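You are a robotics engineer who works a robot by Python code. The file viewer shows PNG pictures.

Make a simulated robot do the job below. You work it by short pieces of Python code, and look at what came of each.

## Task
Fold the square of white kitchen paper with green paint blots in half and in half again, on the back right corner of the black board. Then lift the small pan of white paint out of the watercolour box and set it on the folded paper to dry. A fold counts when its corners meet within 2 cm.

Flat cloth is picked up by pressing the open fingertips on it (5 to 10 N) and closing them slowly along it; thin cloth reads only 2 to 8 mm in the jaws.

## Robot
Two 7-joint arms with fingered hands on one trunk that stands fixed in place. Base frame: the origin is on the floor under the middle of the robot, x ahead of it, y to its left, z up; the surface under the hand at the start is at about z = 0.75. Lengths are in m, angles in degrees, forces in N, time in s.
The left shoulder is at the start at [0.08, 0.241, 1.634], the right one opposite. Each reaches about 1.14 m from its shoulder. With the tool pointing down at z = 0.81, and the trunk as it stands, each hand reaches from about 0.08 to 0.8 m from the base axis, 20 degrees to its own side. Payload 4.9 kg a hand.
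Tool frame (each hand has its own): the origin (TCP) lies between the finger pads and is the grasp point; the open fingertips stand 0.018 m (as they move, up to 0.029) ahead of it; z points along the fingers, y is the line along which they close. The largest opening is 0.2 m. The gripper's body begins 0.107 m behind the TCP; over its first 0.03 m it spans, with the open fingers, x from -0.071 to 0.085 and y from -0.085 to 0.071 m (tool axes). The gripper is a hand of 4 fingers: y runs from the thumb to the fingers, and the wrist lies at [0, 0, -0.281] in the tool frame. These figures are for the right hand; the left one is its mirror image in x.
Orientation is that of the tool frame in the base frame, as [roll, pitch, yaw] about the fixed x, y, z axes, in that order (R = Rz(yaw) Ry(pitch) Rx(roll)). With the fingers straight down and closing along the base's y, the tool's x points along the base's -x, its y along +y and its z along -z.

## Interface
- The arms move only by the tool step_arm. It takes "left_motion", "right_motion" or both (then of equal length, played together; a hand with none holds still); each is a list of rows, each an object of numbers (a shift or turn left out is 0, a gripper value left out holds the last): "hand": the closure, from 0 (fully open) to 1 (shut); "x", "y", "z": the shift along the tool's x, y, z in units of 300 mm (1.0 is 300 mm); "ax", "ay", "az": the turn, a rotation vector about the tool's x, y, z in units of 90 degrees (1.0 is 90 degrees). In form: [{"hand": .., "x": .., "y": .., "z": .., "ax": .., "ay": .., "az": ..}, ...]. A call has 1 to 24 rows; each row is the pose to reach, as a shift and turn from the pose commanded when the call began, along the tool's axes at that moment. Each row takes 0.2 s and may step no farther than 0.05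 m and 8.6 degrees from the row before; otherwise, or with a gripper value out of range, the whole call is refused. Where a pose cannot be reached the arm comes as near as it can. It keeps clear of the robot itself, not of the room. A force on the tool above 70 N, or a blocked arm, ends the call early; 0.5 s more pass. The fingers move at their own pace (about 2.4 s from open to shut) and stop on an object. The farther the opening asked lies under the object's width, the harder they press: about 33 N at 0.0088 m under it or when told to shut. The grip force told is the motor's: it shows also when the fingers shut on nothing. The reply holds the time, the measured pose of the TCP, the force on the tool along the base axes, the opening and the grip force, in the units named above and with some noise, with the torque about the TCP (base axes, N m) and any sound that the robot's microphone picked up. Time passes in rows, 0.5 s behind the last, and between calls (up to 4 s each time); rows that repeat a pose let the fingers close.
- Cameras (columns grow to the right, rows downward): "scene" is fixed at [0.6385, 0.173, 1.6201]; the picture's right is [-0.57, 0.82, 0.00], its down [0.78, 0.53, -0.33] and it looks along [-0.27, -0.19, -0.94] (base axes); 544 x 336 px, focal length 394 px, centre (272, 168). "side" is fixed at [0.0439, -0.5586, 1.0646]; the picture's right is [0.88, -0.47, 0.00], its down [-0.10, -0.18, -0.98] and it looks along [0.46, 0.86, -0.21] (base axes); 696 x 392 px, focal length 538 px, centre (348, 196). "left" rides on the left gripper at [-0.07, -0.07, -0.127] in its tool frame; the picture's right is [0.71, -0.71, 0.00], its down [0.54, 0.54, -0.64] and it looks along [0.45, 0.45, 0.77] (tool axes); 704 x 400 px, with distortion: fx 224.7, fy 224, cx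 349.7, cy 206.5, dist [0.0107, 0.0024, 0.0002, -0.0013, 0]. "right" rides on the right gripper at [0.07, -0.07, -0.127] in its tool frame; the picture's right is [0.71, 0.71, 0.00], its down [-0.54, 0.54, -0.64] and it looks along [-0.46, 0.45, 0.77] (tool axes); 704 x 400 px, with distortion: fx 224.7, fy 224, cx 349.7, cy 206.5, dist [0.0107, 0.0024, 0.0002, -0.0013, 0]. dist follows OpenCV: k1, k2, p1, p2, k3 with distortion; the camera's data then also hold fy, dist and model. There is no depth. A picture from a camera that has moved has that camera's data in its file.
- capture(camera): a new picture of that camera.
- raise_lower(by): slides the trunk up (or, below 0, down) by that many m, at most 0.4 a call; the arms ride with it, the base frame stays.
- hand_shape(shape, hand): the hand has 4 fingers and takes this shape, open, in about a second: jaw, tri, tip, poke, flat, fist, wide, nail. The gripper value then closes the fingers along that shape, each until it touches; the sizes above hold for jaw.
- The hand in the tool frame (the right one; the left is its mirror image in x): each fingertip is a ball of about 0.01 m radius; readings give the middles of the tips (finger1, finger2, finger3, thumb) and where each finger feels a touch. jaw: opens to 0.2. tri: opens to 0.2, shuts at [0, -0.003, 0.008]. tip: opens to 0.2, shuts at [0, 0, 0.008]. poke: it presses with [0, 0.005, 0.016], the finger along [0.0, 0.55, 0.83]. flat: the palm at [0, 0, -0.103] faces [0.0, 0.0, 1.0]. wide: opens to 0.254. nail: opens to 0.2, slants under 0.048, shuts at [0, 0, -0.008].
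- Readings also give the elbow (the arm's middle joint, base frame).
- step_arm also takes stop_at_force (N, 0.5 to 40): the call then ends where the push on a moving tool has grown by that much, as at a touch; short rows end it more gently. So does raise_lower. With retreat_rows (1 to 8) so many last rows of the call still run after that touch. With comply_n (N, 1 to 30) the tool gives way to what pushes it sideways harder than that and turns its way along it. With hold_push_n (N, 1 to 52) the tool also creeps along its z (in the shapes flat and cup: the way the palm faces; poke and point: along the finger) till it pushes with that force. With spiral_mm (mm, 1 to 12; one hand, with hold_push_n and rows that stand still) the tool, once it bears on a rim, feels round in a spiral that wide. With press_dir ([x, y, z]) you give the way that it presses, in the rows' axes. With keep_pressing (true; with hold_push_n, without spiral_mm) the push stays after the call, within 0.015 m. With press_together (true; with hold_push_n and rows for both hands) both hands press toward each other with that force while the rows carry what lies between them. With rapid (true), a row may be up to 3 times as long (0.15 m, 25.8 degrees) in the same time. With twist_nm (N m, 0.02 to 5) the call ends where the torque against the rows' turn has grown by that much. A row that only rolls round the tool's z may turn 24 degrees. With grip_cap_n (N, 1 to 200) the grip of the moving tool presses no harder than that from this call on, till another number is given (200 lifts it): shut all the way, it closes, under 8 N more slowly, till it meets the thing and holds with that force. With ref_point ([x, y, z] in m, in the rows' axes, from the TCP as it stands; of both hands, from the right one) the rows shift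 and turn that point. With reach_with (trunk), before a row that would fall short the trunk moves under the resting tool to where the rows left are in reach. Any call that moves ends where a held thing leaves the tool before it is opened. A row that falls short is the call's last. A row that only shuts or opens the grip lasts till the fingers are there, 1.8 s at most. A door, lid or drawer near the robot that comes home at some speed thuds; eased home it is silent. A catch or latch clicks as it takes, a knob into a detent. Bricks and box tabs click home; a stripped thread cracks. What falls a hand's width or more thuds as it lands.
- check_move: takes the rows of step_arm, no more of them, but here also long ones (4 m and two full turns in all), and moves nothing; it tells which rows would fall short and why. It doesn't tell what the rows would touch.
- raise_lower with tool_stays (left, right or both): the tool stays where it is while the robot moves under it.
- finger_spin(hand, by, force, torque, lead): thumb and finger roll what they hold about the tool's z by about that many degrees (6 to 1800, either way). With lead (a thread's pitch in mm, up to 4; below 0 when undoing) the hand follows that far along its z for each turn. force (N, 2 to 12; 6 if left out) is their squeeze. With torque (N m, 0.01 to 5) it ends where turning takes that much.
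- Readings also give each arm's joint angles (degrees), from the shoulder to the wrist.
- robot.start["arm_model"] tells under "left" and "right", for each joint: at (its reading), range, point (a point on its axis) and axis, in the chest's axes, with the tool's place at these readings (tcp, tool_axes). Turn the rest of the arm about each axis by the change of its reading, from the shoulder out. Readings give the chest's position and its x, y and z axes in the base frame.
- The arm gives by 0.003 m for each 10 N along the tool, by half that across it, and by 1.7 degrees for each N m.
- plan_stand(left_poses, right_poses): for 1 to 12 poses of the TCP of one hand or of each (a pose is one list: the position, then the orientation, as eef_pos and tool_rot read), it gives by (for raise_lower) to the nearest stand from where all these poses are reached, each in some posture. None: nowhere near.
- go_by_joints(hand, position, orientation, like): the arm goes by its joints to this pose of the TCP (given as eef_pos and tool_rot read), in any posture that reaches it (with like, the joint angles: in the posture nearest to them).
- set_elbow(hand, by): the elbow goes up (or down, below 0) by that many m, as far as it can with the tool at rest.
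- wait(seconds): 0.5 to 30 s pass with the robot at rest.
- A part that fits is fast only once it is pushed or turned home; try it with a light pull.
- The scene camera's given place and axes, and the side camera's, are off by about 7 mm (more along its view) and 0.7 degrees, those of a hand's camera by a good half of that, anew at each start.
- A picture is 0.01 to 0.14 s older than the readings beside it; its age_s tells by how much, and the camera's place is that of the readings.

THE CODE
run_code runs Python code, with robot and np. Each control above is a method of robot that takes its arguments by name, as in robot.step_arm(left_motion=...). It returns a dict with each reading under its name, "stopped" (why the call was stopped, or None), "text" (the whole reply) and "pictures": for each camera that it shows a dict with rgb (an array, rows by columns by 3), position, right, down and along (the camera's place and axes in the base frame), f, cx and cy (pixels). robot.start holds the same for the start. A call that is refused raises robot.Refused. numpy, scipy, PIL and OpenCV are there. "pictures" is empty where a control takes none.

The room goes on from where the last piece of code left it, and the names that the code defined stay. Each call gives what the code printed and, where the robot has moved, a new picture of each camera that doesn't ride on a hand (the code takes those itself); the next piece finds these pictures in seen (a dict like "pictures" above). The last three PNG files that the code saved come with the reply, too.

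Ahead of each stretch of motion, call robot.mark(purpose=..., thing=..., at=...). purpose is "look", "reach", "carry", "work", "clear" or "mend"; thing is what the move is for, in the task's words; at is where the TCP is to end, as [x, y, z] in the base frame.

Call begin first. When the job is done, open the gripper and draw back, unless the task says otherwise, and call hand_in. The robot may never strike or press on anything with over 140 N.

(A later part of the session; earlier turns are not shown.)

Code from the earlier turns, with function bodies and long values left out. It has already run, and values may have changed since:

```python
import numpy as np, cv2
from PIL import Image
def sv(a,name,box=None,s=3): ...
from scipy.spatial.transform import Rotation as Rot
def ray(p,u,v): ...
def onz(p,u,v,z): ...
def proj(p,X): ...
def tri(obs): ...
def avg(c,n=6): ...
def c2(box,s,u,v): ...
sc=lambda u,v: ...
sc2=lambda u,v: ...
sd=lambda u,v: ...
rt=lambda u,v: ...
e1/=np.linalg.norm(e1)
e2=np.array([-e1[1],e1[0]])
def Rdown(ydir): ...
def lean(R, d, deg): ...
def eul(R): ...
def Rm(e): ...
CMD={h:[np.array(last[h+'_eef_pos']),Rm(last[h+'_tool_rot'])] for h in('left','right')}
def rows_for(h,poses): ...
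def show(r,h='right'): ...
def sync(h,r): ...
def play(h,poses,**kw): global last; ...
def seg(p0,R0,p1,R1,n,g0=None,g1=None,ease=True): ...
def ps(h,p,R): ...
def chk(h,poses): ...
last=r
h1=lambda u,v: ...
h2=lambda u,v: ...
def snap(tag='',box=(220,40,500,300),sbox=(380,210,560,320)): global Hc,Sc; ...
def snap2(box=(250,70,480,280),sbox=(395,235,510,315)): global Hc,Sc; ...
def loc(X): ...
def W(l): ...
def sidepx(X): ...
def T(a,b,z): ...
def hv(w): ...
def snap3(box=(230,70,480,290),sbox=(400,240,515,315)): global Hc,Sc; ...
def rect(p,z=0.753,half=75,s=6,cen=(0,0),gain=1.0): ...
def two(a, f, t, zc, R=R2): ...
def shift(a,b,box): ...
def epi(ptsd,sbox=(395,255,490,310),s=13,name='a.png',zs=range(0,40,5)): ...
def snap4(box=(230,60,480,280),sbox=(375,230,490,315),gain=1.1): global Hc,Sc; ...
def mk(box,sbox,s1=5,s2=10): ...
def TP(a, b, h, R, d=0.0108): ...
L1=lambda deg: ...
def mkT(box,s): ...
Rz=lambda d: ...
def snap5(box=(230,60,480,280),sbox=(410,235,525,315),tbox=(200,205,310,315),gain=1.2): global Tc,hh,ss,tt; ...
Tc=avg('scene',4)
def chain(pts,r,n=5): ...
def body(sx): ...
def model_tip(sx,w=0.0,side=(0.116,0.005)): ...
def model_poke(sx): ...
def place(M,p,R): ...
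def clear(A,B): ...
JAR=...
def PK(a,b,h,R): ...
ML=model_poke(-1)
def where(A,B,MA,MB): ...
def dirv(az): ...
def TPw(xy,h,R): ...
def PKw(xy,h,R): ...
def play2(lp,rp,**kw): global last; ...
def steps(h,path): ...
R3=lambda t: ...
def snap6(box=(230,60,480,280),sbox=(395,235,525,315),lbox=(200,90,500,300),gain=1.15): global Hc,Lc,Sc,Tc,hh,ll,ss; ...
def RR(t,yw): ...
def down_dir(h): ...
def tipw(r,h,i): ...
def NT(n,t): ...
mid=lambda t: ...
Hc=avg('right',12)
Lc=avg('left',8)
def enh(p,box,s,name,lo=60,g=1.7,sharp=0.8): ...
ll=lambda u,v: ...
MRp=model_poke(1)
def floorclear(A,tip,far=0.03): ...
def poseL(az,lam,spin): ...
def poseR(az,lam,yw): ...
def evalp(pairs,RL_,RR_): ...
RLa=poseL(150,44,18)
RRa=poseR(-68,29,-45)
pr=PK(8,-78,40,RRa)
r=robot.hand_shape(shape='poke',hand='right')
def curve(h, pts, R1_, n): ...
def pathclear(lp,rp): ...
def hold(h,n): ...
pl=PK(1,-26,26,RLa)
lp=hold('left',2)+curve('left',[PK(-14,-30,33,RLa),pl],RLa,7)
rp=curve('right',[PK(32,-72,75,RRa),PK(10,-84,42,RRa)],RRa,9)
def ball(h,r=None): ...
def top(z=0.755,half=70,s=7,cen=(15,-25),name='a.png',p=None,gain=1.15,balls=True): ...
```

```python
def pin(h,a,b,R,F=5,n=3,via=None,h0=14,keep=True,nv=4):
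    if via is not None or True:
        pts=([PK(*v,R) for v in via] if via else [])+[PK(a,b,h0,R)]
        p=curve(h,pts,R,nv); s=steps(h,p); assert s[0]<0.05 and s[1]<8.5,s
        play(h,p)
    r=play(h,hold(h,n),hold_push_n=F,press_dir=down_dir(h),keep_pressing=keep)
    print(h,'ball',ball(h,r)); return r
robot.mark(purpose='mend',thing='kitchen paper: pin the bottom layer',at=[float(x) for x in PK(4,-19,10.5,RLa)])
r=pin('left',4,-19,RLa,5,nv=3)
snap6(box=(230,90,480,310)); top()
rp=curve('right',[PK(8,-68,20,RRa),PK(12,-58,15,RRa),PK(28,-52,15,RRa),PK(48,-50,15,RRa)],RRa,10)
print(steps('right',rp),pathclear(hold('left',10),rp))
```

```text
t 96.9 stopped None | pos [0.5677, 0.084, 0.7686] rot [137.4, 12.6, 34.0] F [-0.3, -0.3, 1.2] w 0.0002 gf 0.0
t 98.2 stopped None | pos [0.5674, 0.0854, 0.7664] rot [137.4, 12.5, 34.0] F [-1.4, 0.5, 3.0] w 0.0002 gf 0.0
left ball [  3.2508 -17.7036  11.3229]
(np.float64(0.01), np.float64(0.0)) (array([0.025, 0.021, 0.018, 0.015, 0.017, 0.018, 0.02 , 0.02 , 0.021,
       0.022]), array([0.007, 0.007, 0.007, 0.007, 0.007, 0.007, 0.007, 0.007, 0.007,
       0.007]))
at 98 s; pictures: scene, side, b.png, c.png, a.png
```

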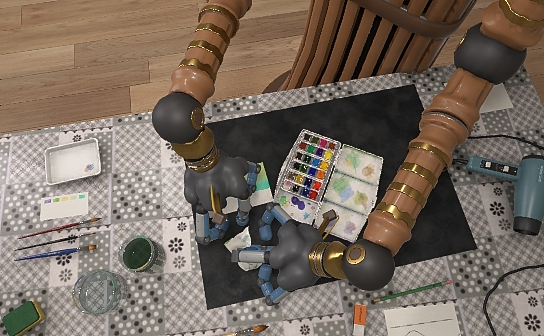

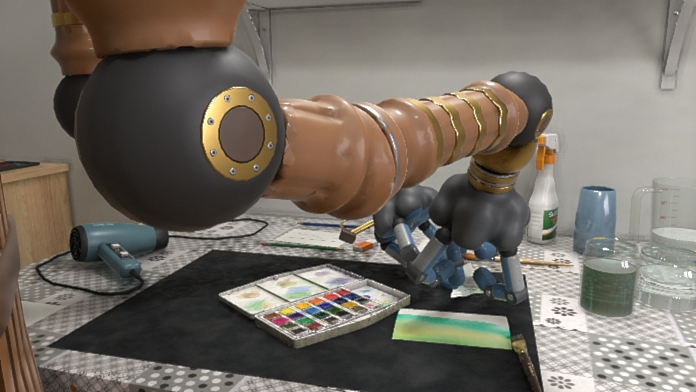

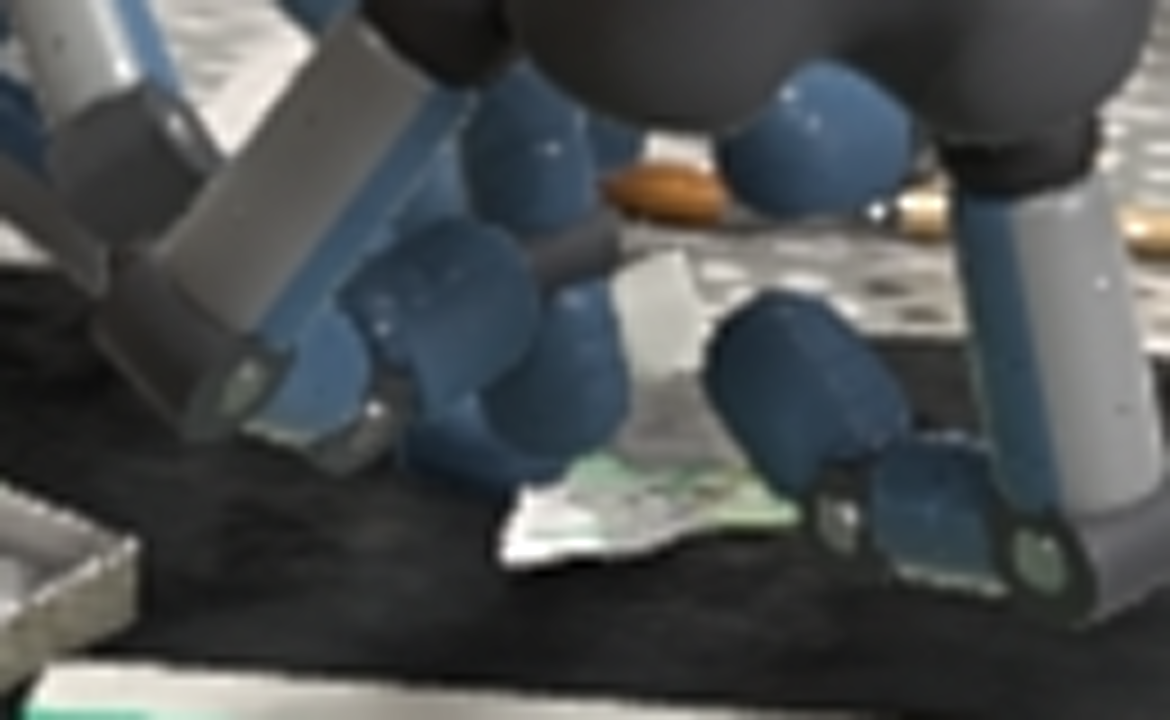

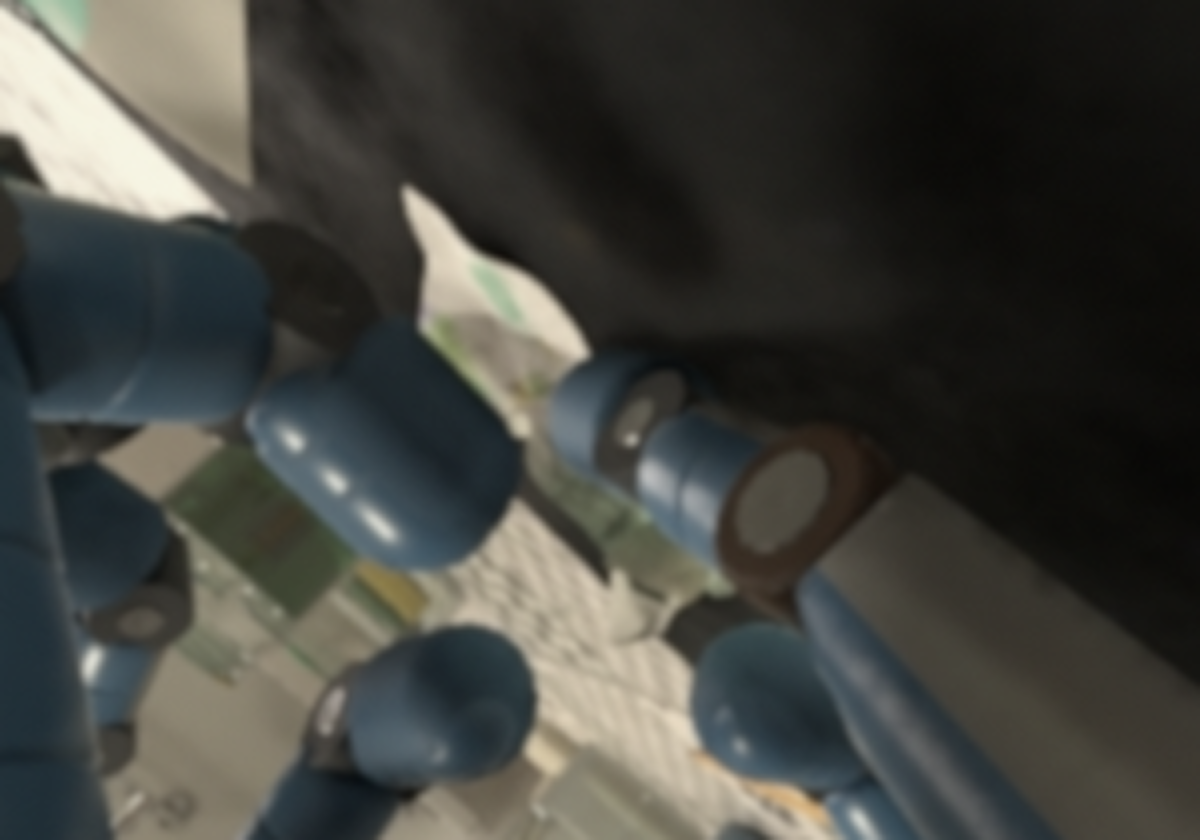

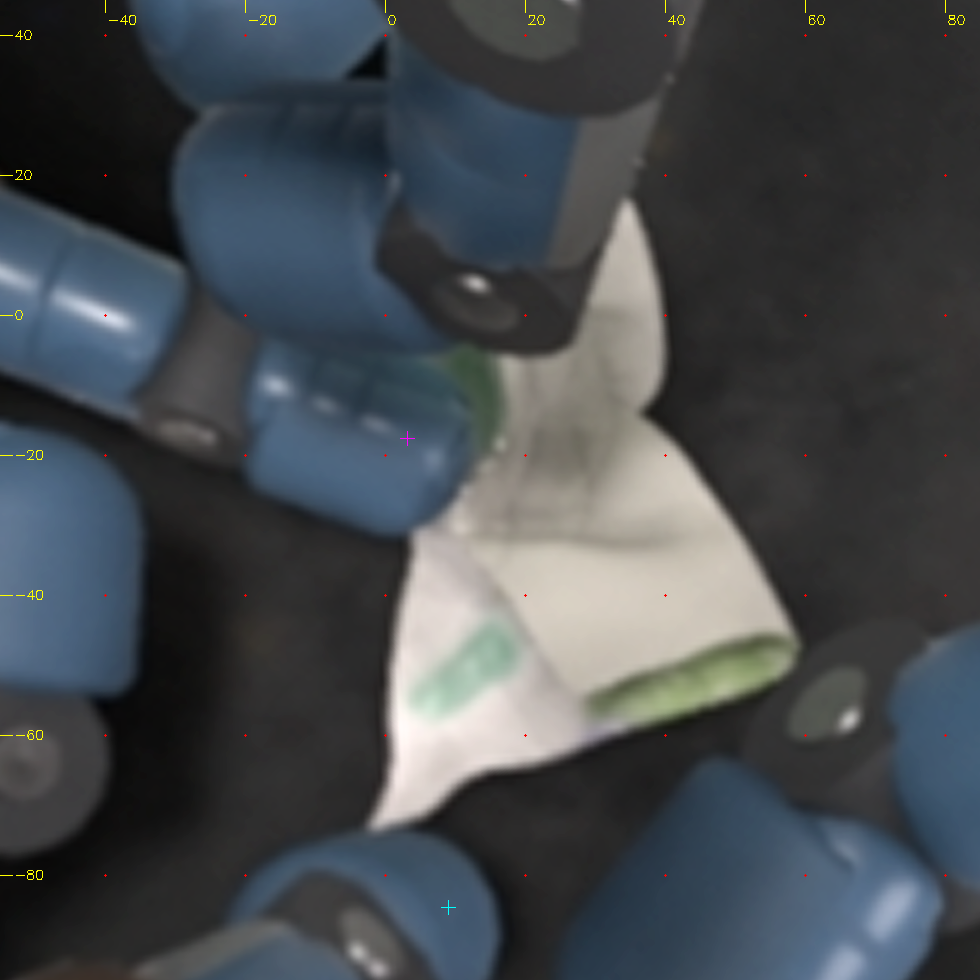

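```python
rp=curve('right',[PK(10,-68,19,RRa),PK(15,-57,15,RRa),PK(32,-50,15,RRa)],RRa,7)
robot.mark(purpose='mend',thing='kitchen paper: open the flap',at=[float(x) for x in rp[-1][0]])
r=play('right',rp); print(r['left_ft_force'],ball('left'),ball('right'))
snap6(box=(230,90,480,310)); top(); sv(Hc,'c.png',(180,40,520,300),3.5)
```

```text
t 100.0 stopped None | pos [0.5696, 0.033, 0.7708] rot [-153.0, -11.0, 2.7] F [0.1, -1.1, -0.8] w 0.0 gf 0.1
[-0.5, -0.6, 5.6] [  2.7989 -19.1408   9.8337] [ 31.2439 -51.4072  12.404 ]
at 100 s; pictures: scene, side, b.png, a.png, c.png
```

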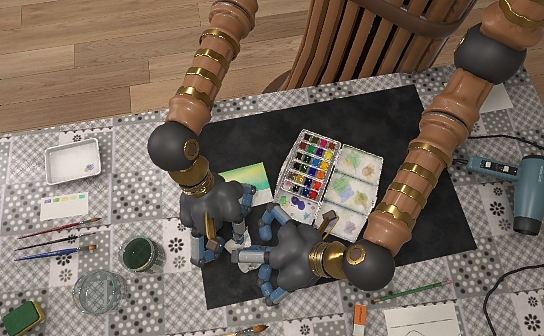

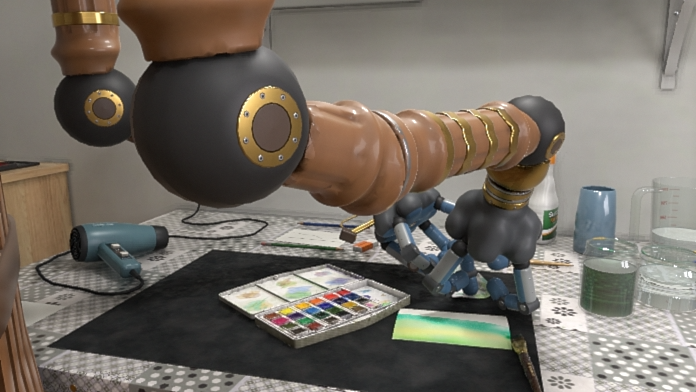

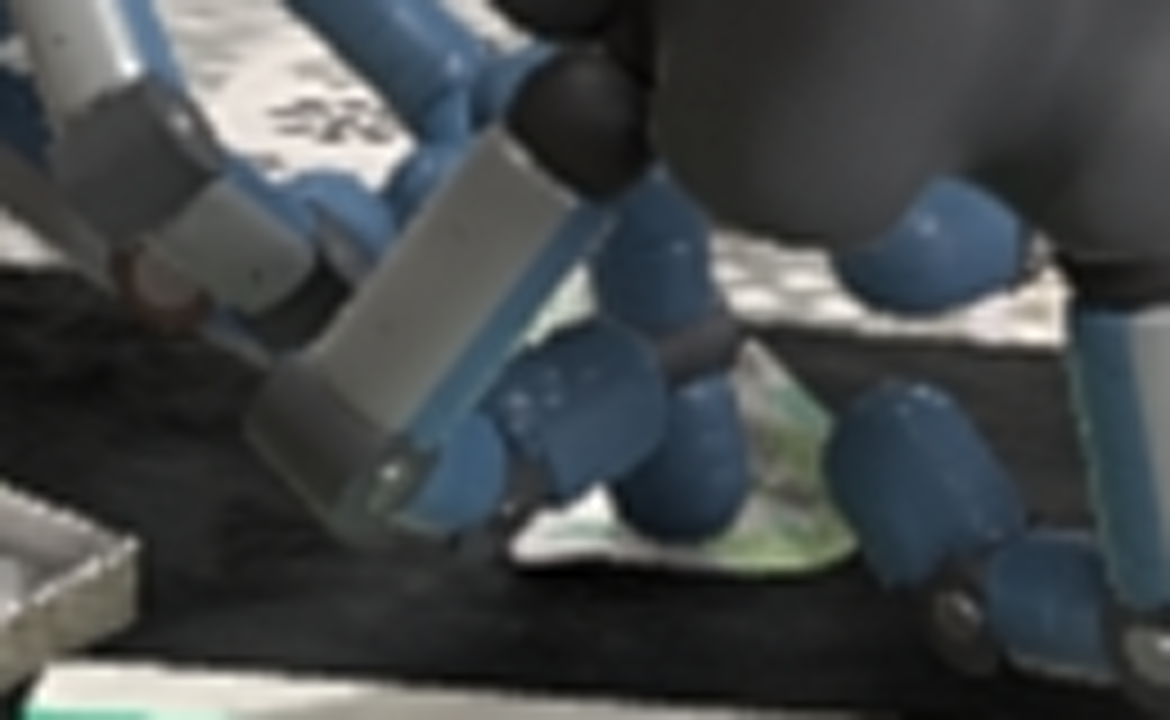

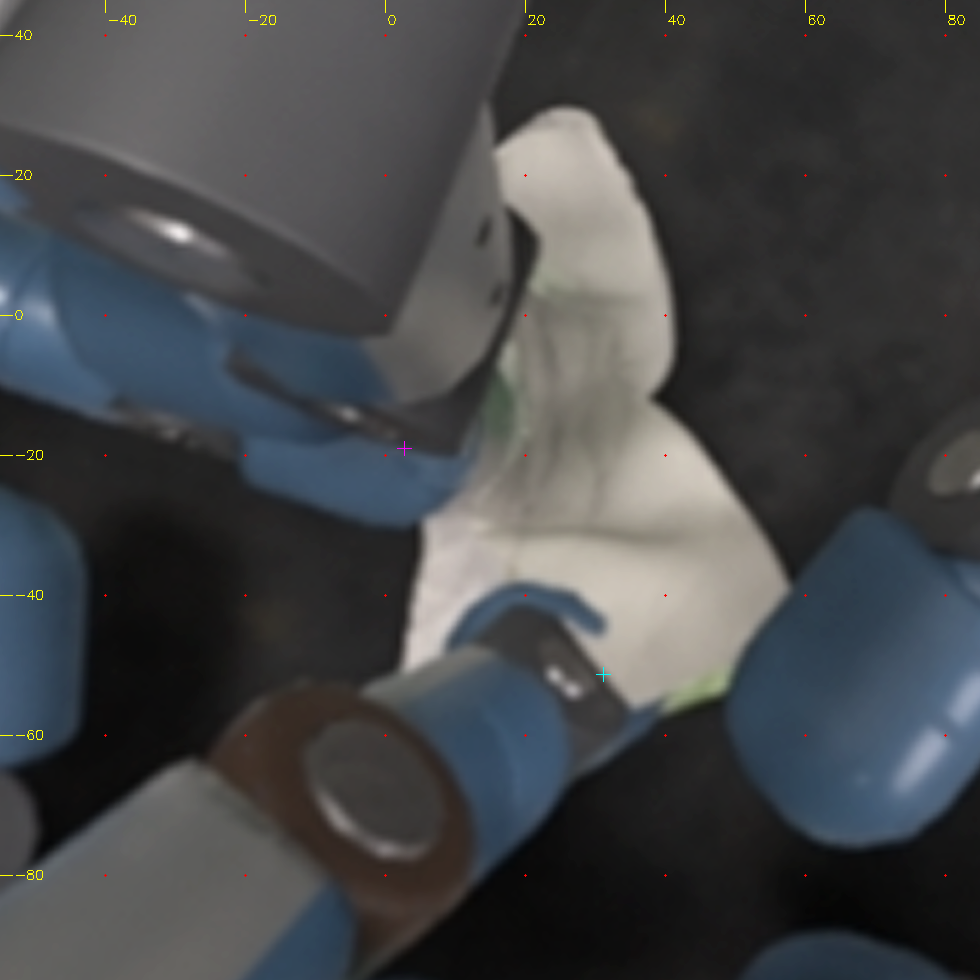

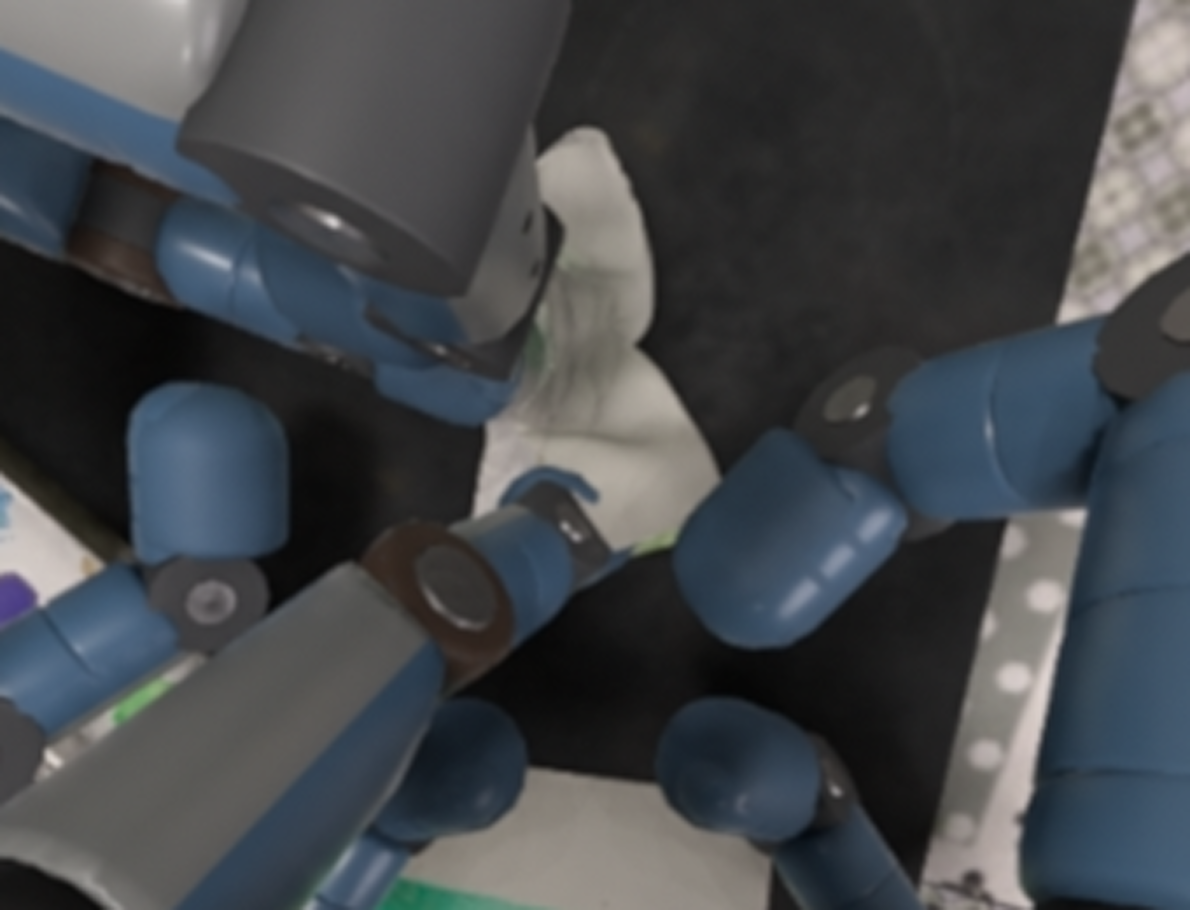

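```python
rp=curve('right',[PK(62,-49,15,RRa)],RRa,5)
print(pathclear(hold('left',5),rp))
r=play('right',rp); print(r['left_ft_force'],ball('left'),ball('right'))
snap6(box=(230,90,480,310)); top(cen=(35,-25)); sv(Hc,'c.png',(180,40,520,300),3.5)
```

```text
(array([0.02 , 0.02 , 0.022, 0.025, 0.027]), array([0.007, 0.007, 0.007, 0.007, 0.007]))
t 101.5 stopped None | pos [0.5939, 0.0176, 0.7716] rot [-153.0, -11.0, 2.7] F [0.7, -0.9, 0.4] w 0.0 gf 0.1
[1.5, -1.1, 4.8] [  4.0252 -18.3182  11.3362] [ 59.8007 -47.9203  13.204 ]
at 101 s; pictures: scene, side, b.png, a.png, c.png
```

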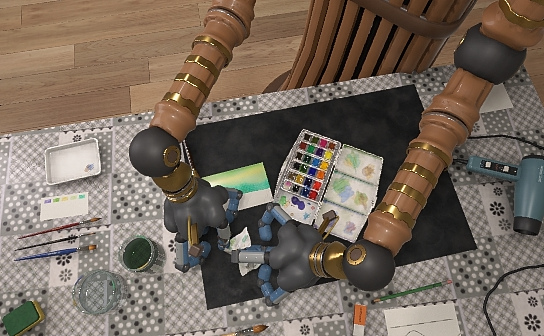

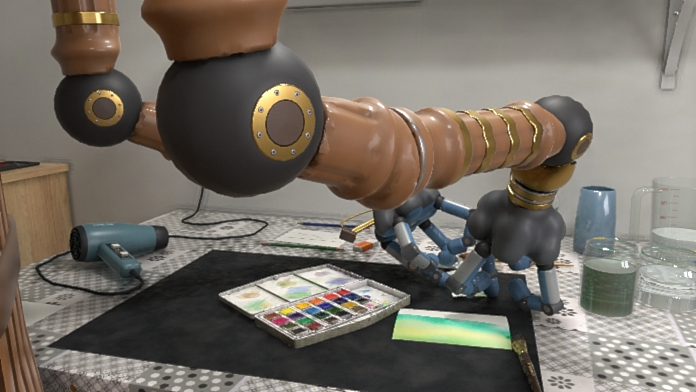

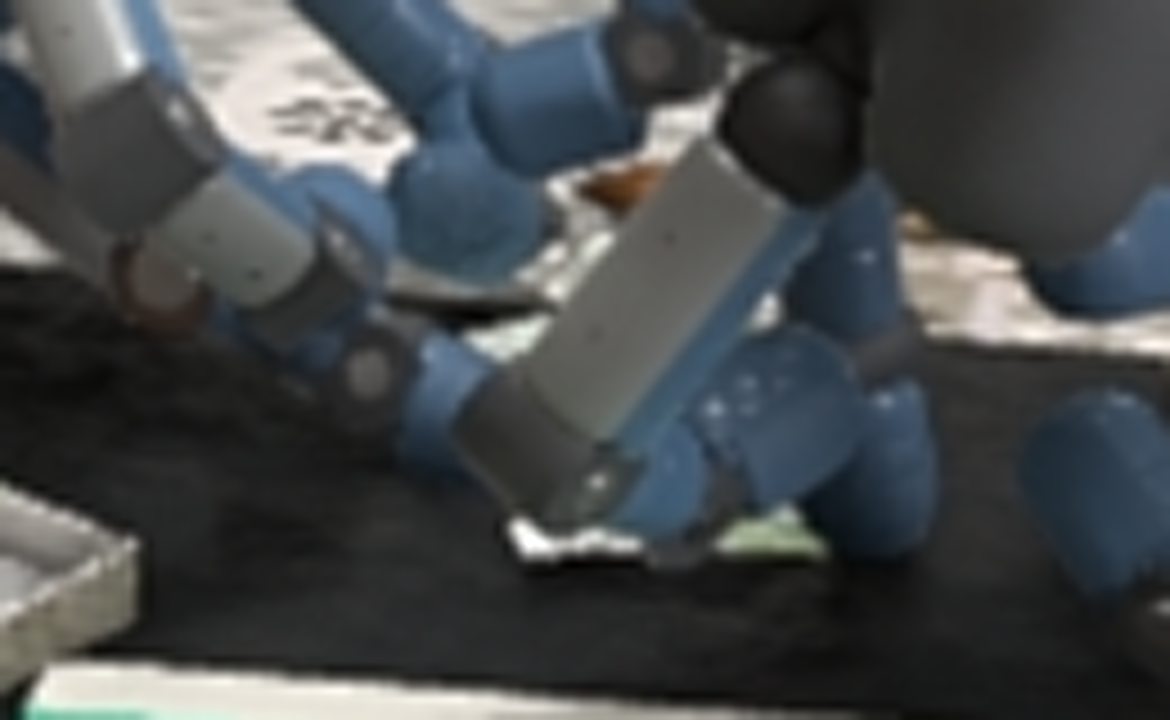

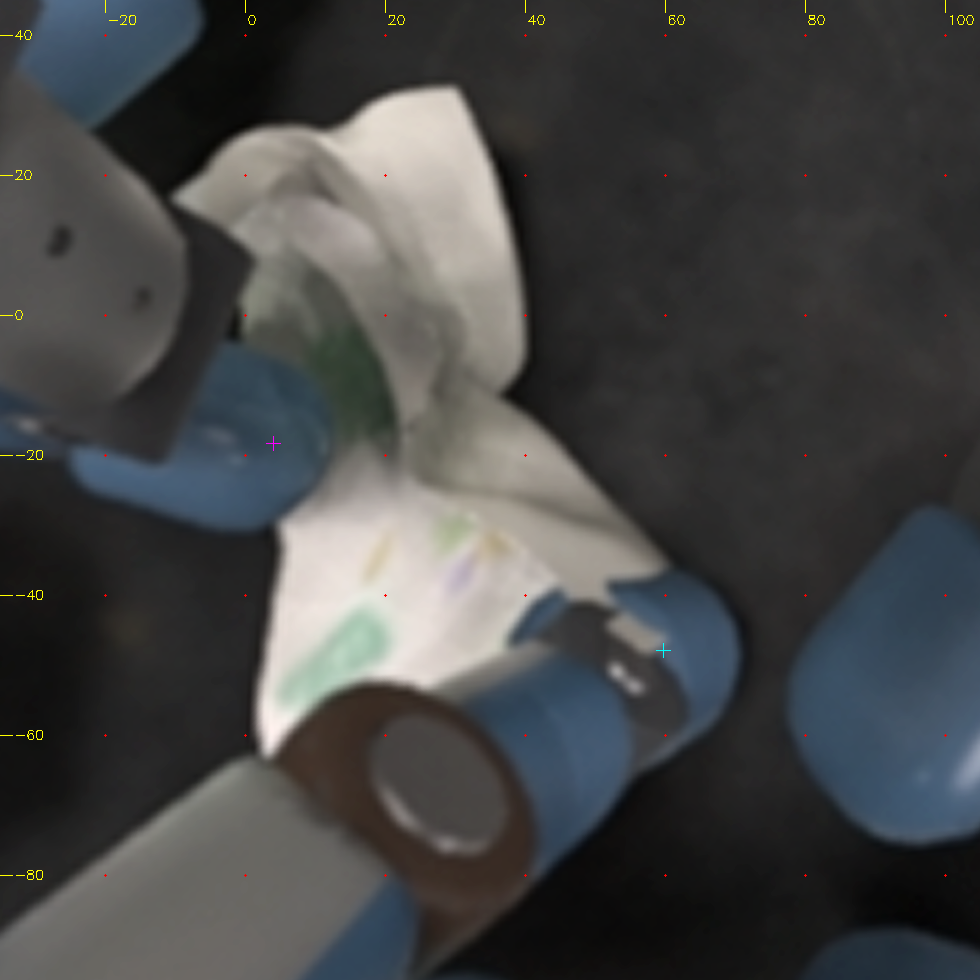

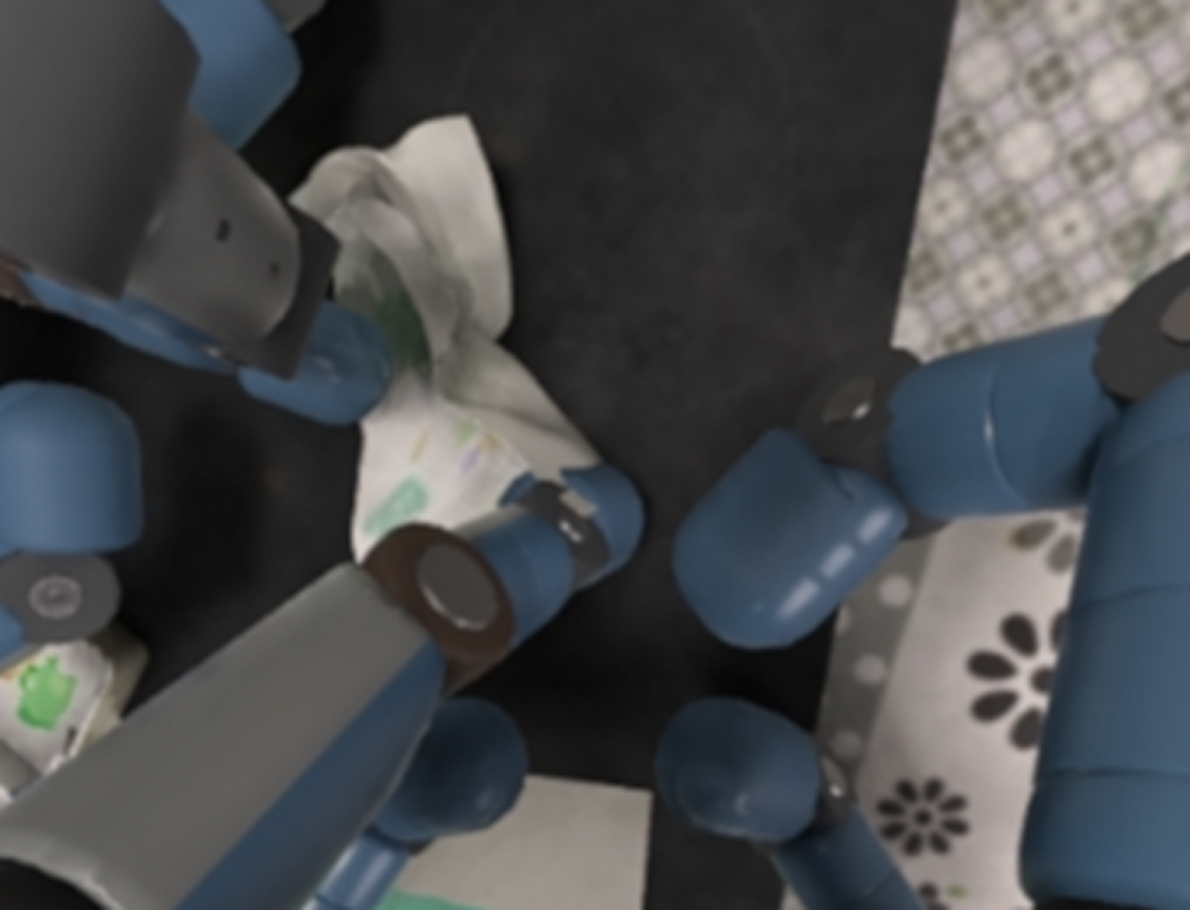

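```python
sv(np.clip(Lc['rgb']*1.2,0,255).astype(np.uint8),'a.png',(270,120,430,280),7)
top(cen=(35,-25),p=Tc,name='b.png',gain=1.0)
```

```text
at 101 s; pictures: a.png, b.png
```

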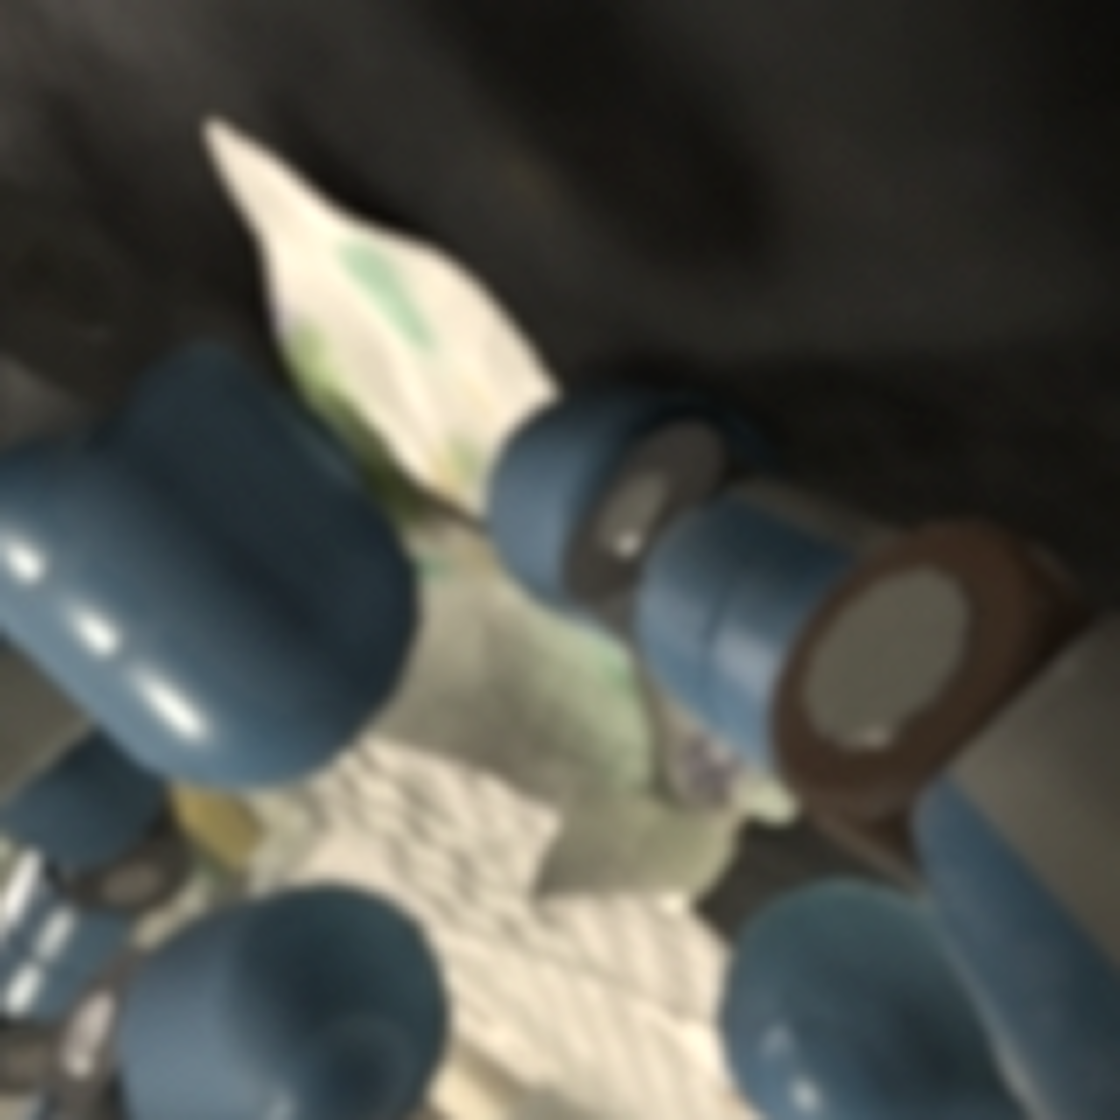

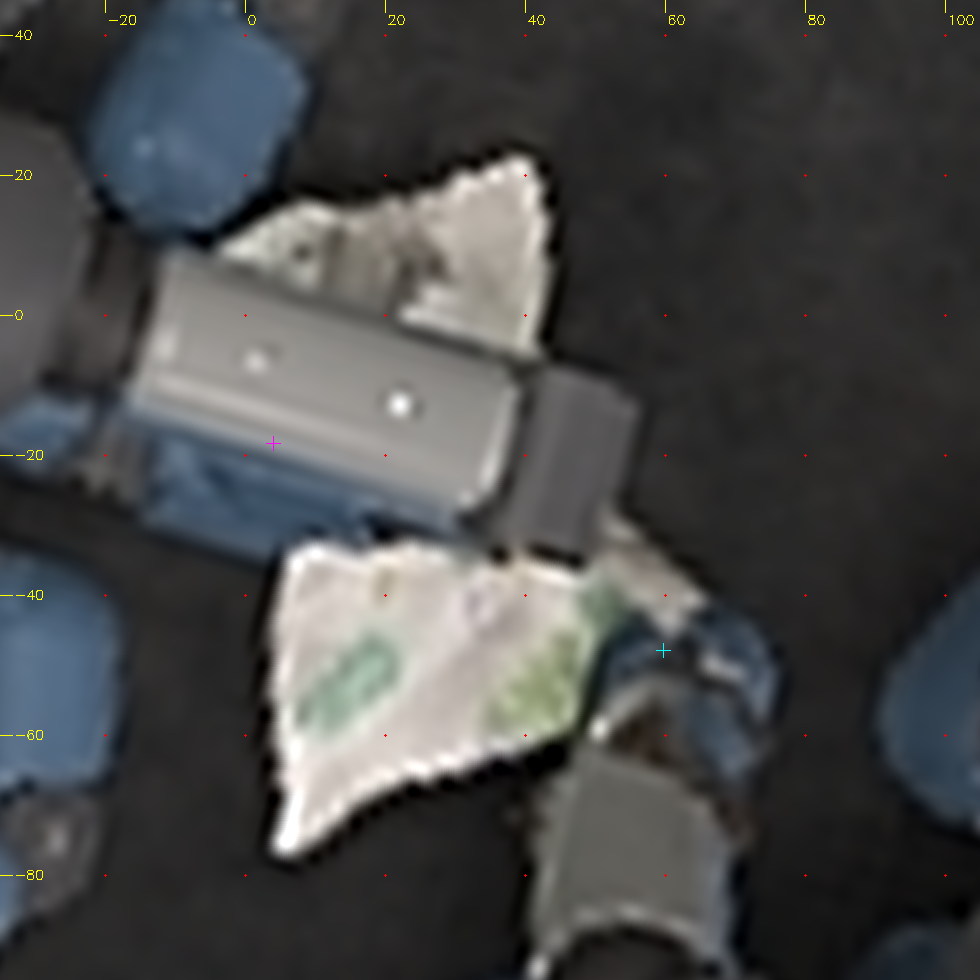

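```python
def rayloc(p,u,v,vals,ax=0):
    o,d=ray(p,u,v); a=loc(o); b=loc(o+d*0.1)-a
    return [np.round(a+b*(x-a[ax])/b[ax]) for x in vals]
def tolocR(X,p=None,z=0.755):
    p=p or Hc; o=np.array(p['position']);X=W(X);d=X-o; return np.round(loc(o+d*(z-o[2])/d[2])[:2])
for uv in [(380,735),(470,765),(560,810),(530,900),(690,895),(740,820),(795,810),(420,530),(210,120)]:
    u,v=c2((270,120),7,*uv)
    print(uv,[(tuple(q),tuple(tolocR(q))) for q in rayloc(Lc,u,v,[0,20,40])])
```

```text
(380, 735) [((np.float64(0.0), np.float64(-15.0), np.float64(42.0)), (np.float64(-27.0), np.float64(-13.0))), ((np.float64(20.0), np.float64(-13.0), np.float64(38.0)), (np.float64(2.0), np.float64(-10.0))), ((np.float64(40.0), np.float64(-11.0), np.float64(33.0)), (np.float64(29.0), np.float64(-8.0)))]
(470, 765) [((np.float64(0.0), np.float64(-6.0), np.float64(38.0)), (np.float64(-23.0), np.float64(-2.0))), ((np.float64(20.0), np.float64(-3.0), np.float64(33.0)), (np.float64(5.0), np.float64(1.0))), ((np.float64(40.0), np.float64(0.0), np.float64(28.0)), (np.float64(31.0), np.float64(4.0)))]
(560, 810) [((np.float64(0.0), np.float64(3.0), np.float64(35.0)), (np.float64(-21.0), np.float64(9.0))), ((np.float64(20.0), np.float64(8.0), np.float64(30.0)), (np.float64(7.0), np.float64(14.0))), ((np.float64(40.0), np.float64(13.0), np.float64(24.0)), (np.float64(33.0), np.float64(18.0)))]
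(530, 900) [((np.float64(0.0), np.float64(7.0), np.float64(44.0)), (np.float64(-28.0), np.float64(17.0))), ((np.float64(20.0), np.float64(12.0), np.float64(40.0)), (np.float64(1.0), np.float64(22.0))), ((np.float64(40.0), np.float64(17.0), np.float64(35.0)), (np.float64(28.0), np.float64(26.0)))]
(690, 895) [((np.float64(0.0), np.float64(20.0), np.float64(32.0)), (np.float64(-18.0), np.float64(29.0))), ((np.float64(20.0), np.float64(26.0), np.float64(26.0)), (np.float64(9.0), np.float64(34.0))), ((np.float64(40.0), np.float64(33.0), np.float64(21.0)), (np.float64(34.0), np.float64(40.0)))]
(740, 820) [((np.float64(0.0), np.float64(19.0), np.float64(22.0)), (np.float64(-11.0), np.float64(24.0))), ((np.float64(20.0), np.float64(26.0), np.float64(15.0)), (np.float64(15.0), np.float64(30.0))), ((np.float64(40.0), np.float64(32.0), np.float64(8.0)), (np.float64(38.0), np.float64(34.0)))]
(795, 810) [((np.float64(0.0), np.float64(23.0), np.float64(17.0)), (np.float64(-8.0), np.float64(27.0))), ((np.float64(20.0), np.float64(30.0), np.float64(10.0)), (np.float64(17.0), np.float64(32.0))), ((np.float64(40.0), np.float64(38.0), np.float64(2.0)), (np.float64(40.0), np.float64(38.0)))]
(420, 530) [((np.float64(0.0), np.float64(-26.0), np.float64(24.0)), (np.float64(-13.0), np.float64(-26.0))), ((np.float64(20.0), np.float64(-25.0), np.float64(17.0)), (np.float64(14.0), np.float64(-25.0))), ((np.float64(40.0), np.float64(-25.0), np.float64(10.0)), (np.float64(38.0), np.float64(-25.0)))]
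(210, 120) [((np.float64(0.0), np.float64(-69.0), np.float64(8.0)), (np.float64(-3.0), np.float64(-70.0))), ((np.float64(20.0), np.float64(-75.0), np.float64(-1.0)), (np.float64(22.0), np.float64(-74.0))), ((np.float64(40.0), np.float64(-80.0), np.float64(-10.0)), (np.float64(44.0), np.float64(-76.0)))]
at 101 s; pictures: none, as the robot has not moved
```

```python
rp=curve('right',[PK(48,-54,16,RRa),PK(35,-43,15,RRa),PK(36,-32,15,RRa),PK(58,-22,15,RRa),PK(90,-16,15,RRa)],RRa,14)
print(steps('right',rp),pathclear(hold('left',14),rp))
robot.mark(purpose='mend',thing='kitchen paper: open the flap',at=[float(x) for x in rp[-1][0]])
if pathclear(hold('left',14),rp)[0].min()>0.005:
    r=play('right',rp); print(r['left_ft_force'],ball('left'),ball('right'))
    snap6(box=(230,90,480,310)); top(cen=(40,-20)); top(cen=(40,-20),p=Tc,name='c.png',gain=1.0)
```

```text
(np.float64(0.009), np.float64(0.0)) (array([ 0.027,  0.027,  0.025,  0.019,  0.013,  0.004, -0.   ,  0.   ,
        0.003,  0.008,  0.014,  0.02 ,  0.025,  0.029]), array([0.007, 0.007, 0.007, 0.007, 0.007, 0.007, 0.007, 0.007, 0.007,
       0.007, 0.007, 0.007, 0.007, 0.007]))
at 101 s; pictures: none, as the robot has not moved
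```

```python
A=place(ML,*CMD['left']);B=place(MRp,PK(36,-32,15,RRa),RRa)
D=np.linalg.norm(A[:,None,:3]-B[None,:,:3],axis=2)-A[:,None,3]-B[None,:,3]
i,j=np.unravel_index(D.argmin(),D.shape);print(i,j,ML[i],MRp[j],loc(A[i,:3]),loc(B[j,:3]))
def bestR(pts,A,R0=None,azs=range(-90,91,15),lams=(10,15,20,25,30,35,40),yws=range(-105,46,15),k=8,cap=0.014):
    res=[]
    for ar in azs:
        for lr in lams:
            for yw in yws:
                R=poseR(ar,lr,yw);h_=[];e_=[]
                for q in pts:
                    B=place(MRp,PK(*q,R),R);h_.append(clear(A,B));e_.append(min(floorclear(B,W(q)),clear(B,JAR)-0.005))
                ang=np.degrees(Rot.from_matrix(R@(CMD['right'][1] if R0 is None else R0).T).magnitude())
                fd=R@np.array([0,.55,.83])
                res.append((round(min(min(h_),min(e_)+0.006,cap)-ang*5e-5,4),round(min(h_),3),round(min(e_),3),ar,lr,yw,int(ang),int(np.degrees(np.arcsin(fd[:2]@e1))),int(np.degrees(np.arcsin(fd[:2]@e2)))))
    res.sort(reverse=True)
    for q in res[:k]: print(q)
bestR([(35,-43,13),(36,-32,13),(47,-26,13),(58,-22,13),(90,-16,13)],A)
```

```text
65 17 [ 0.      0.058  -0.03    0.0115] [ 0.     -0.0312 -0.041   0.011 ] [22.613  -9.5729 74.2877] [ 22.9819 -34.043   71.9916]
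(np.float64(0.0062), 0.007, 0.005, -90, 40, -45, 16, 22, 13)
(np.float64(0.0062), 0.007, 0.002, -90, 35, -30, 22, 28, 14)
(np.float64(0.0059), 0.006, 0.001, -60, 35, -45, 7, 5, 6)
(np.float64(0.0045), 0.005, 0.004, -75, 35, -45, 7, 14, 8)
(np.float64(0.0042), 0.01, -0.001, -75, 40, -45, 11, 12, 13)
(np.float64(0.0038), 0.005, -0.001, -90, 40, -60, 19, 15, 9)
(np.float64(0.0032), 0.004, 0.001, -75, 35, -60, 15, 7, 4)
(np.float64(0.0031), 0.012, -0.002, -90, 40, -30, 24, 28, 18)
at 101 s; pictures: none, as the robot has not moved
```

```python
RRb=poseR(-70,32,-45)
rp=curve('right',[PK(48,-54,16,RRb),PK(40,-46,15,RRb),PK(45,-36,15,RRb),PK(62,-24,15,RRb),PK(90,-14,15,RRb)],RRb,12)
pc=pathclear(hold('left',12),rp);print(steps('right',rp),pc)
if pc[0].min()>0.006:
    r=play('right',rp); print(r['left_ft_force'],ball('left'),ball('right'))
    snap6(box=(230,90,480,310)); top(cen=(40,-20)); top(cen=(40,-20),p=Tc,name='c.png',gain=1.0)
```

```text
(np.float64(0.009), np.float64(0.3)) (array([0.027, 0.027, 0.025, 0.018, 0.01 , 0.008, 0.008, 0.01 , 0.015,
       0.021, 0.026, 0.03 ]), array([0.007, 0.007, 0.007, 0.007, 0.007, 0.007, 0.007, 0.007, 0.007,
       0.007, 0.007, 0.007]))
t 104.2 stopped None | pos [0.6374, 0.0257, 0.7716] rot [-150.6, -13.2, 2.3] F [-0.8, 0.1, -0.5] w 0.0 gf 0.0
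[0.4, -0.6, 4.1] [  3.2402 -17.0544  10.3062] [ 88.3185 -13.736   13.4147]
at 104 s; pictures: scene, side, b.png, a.png, c.png
```

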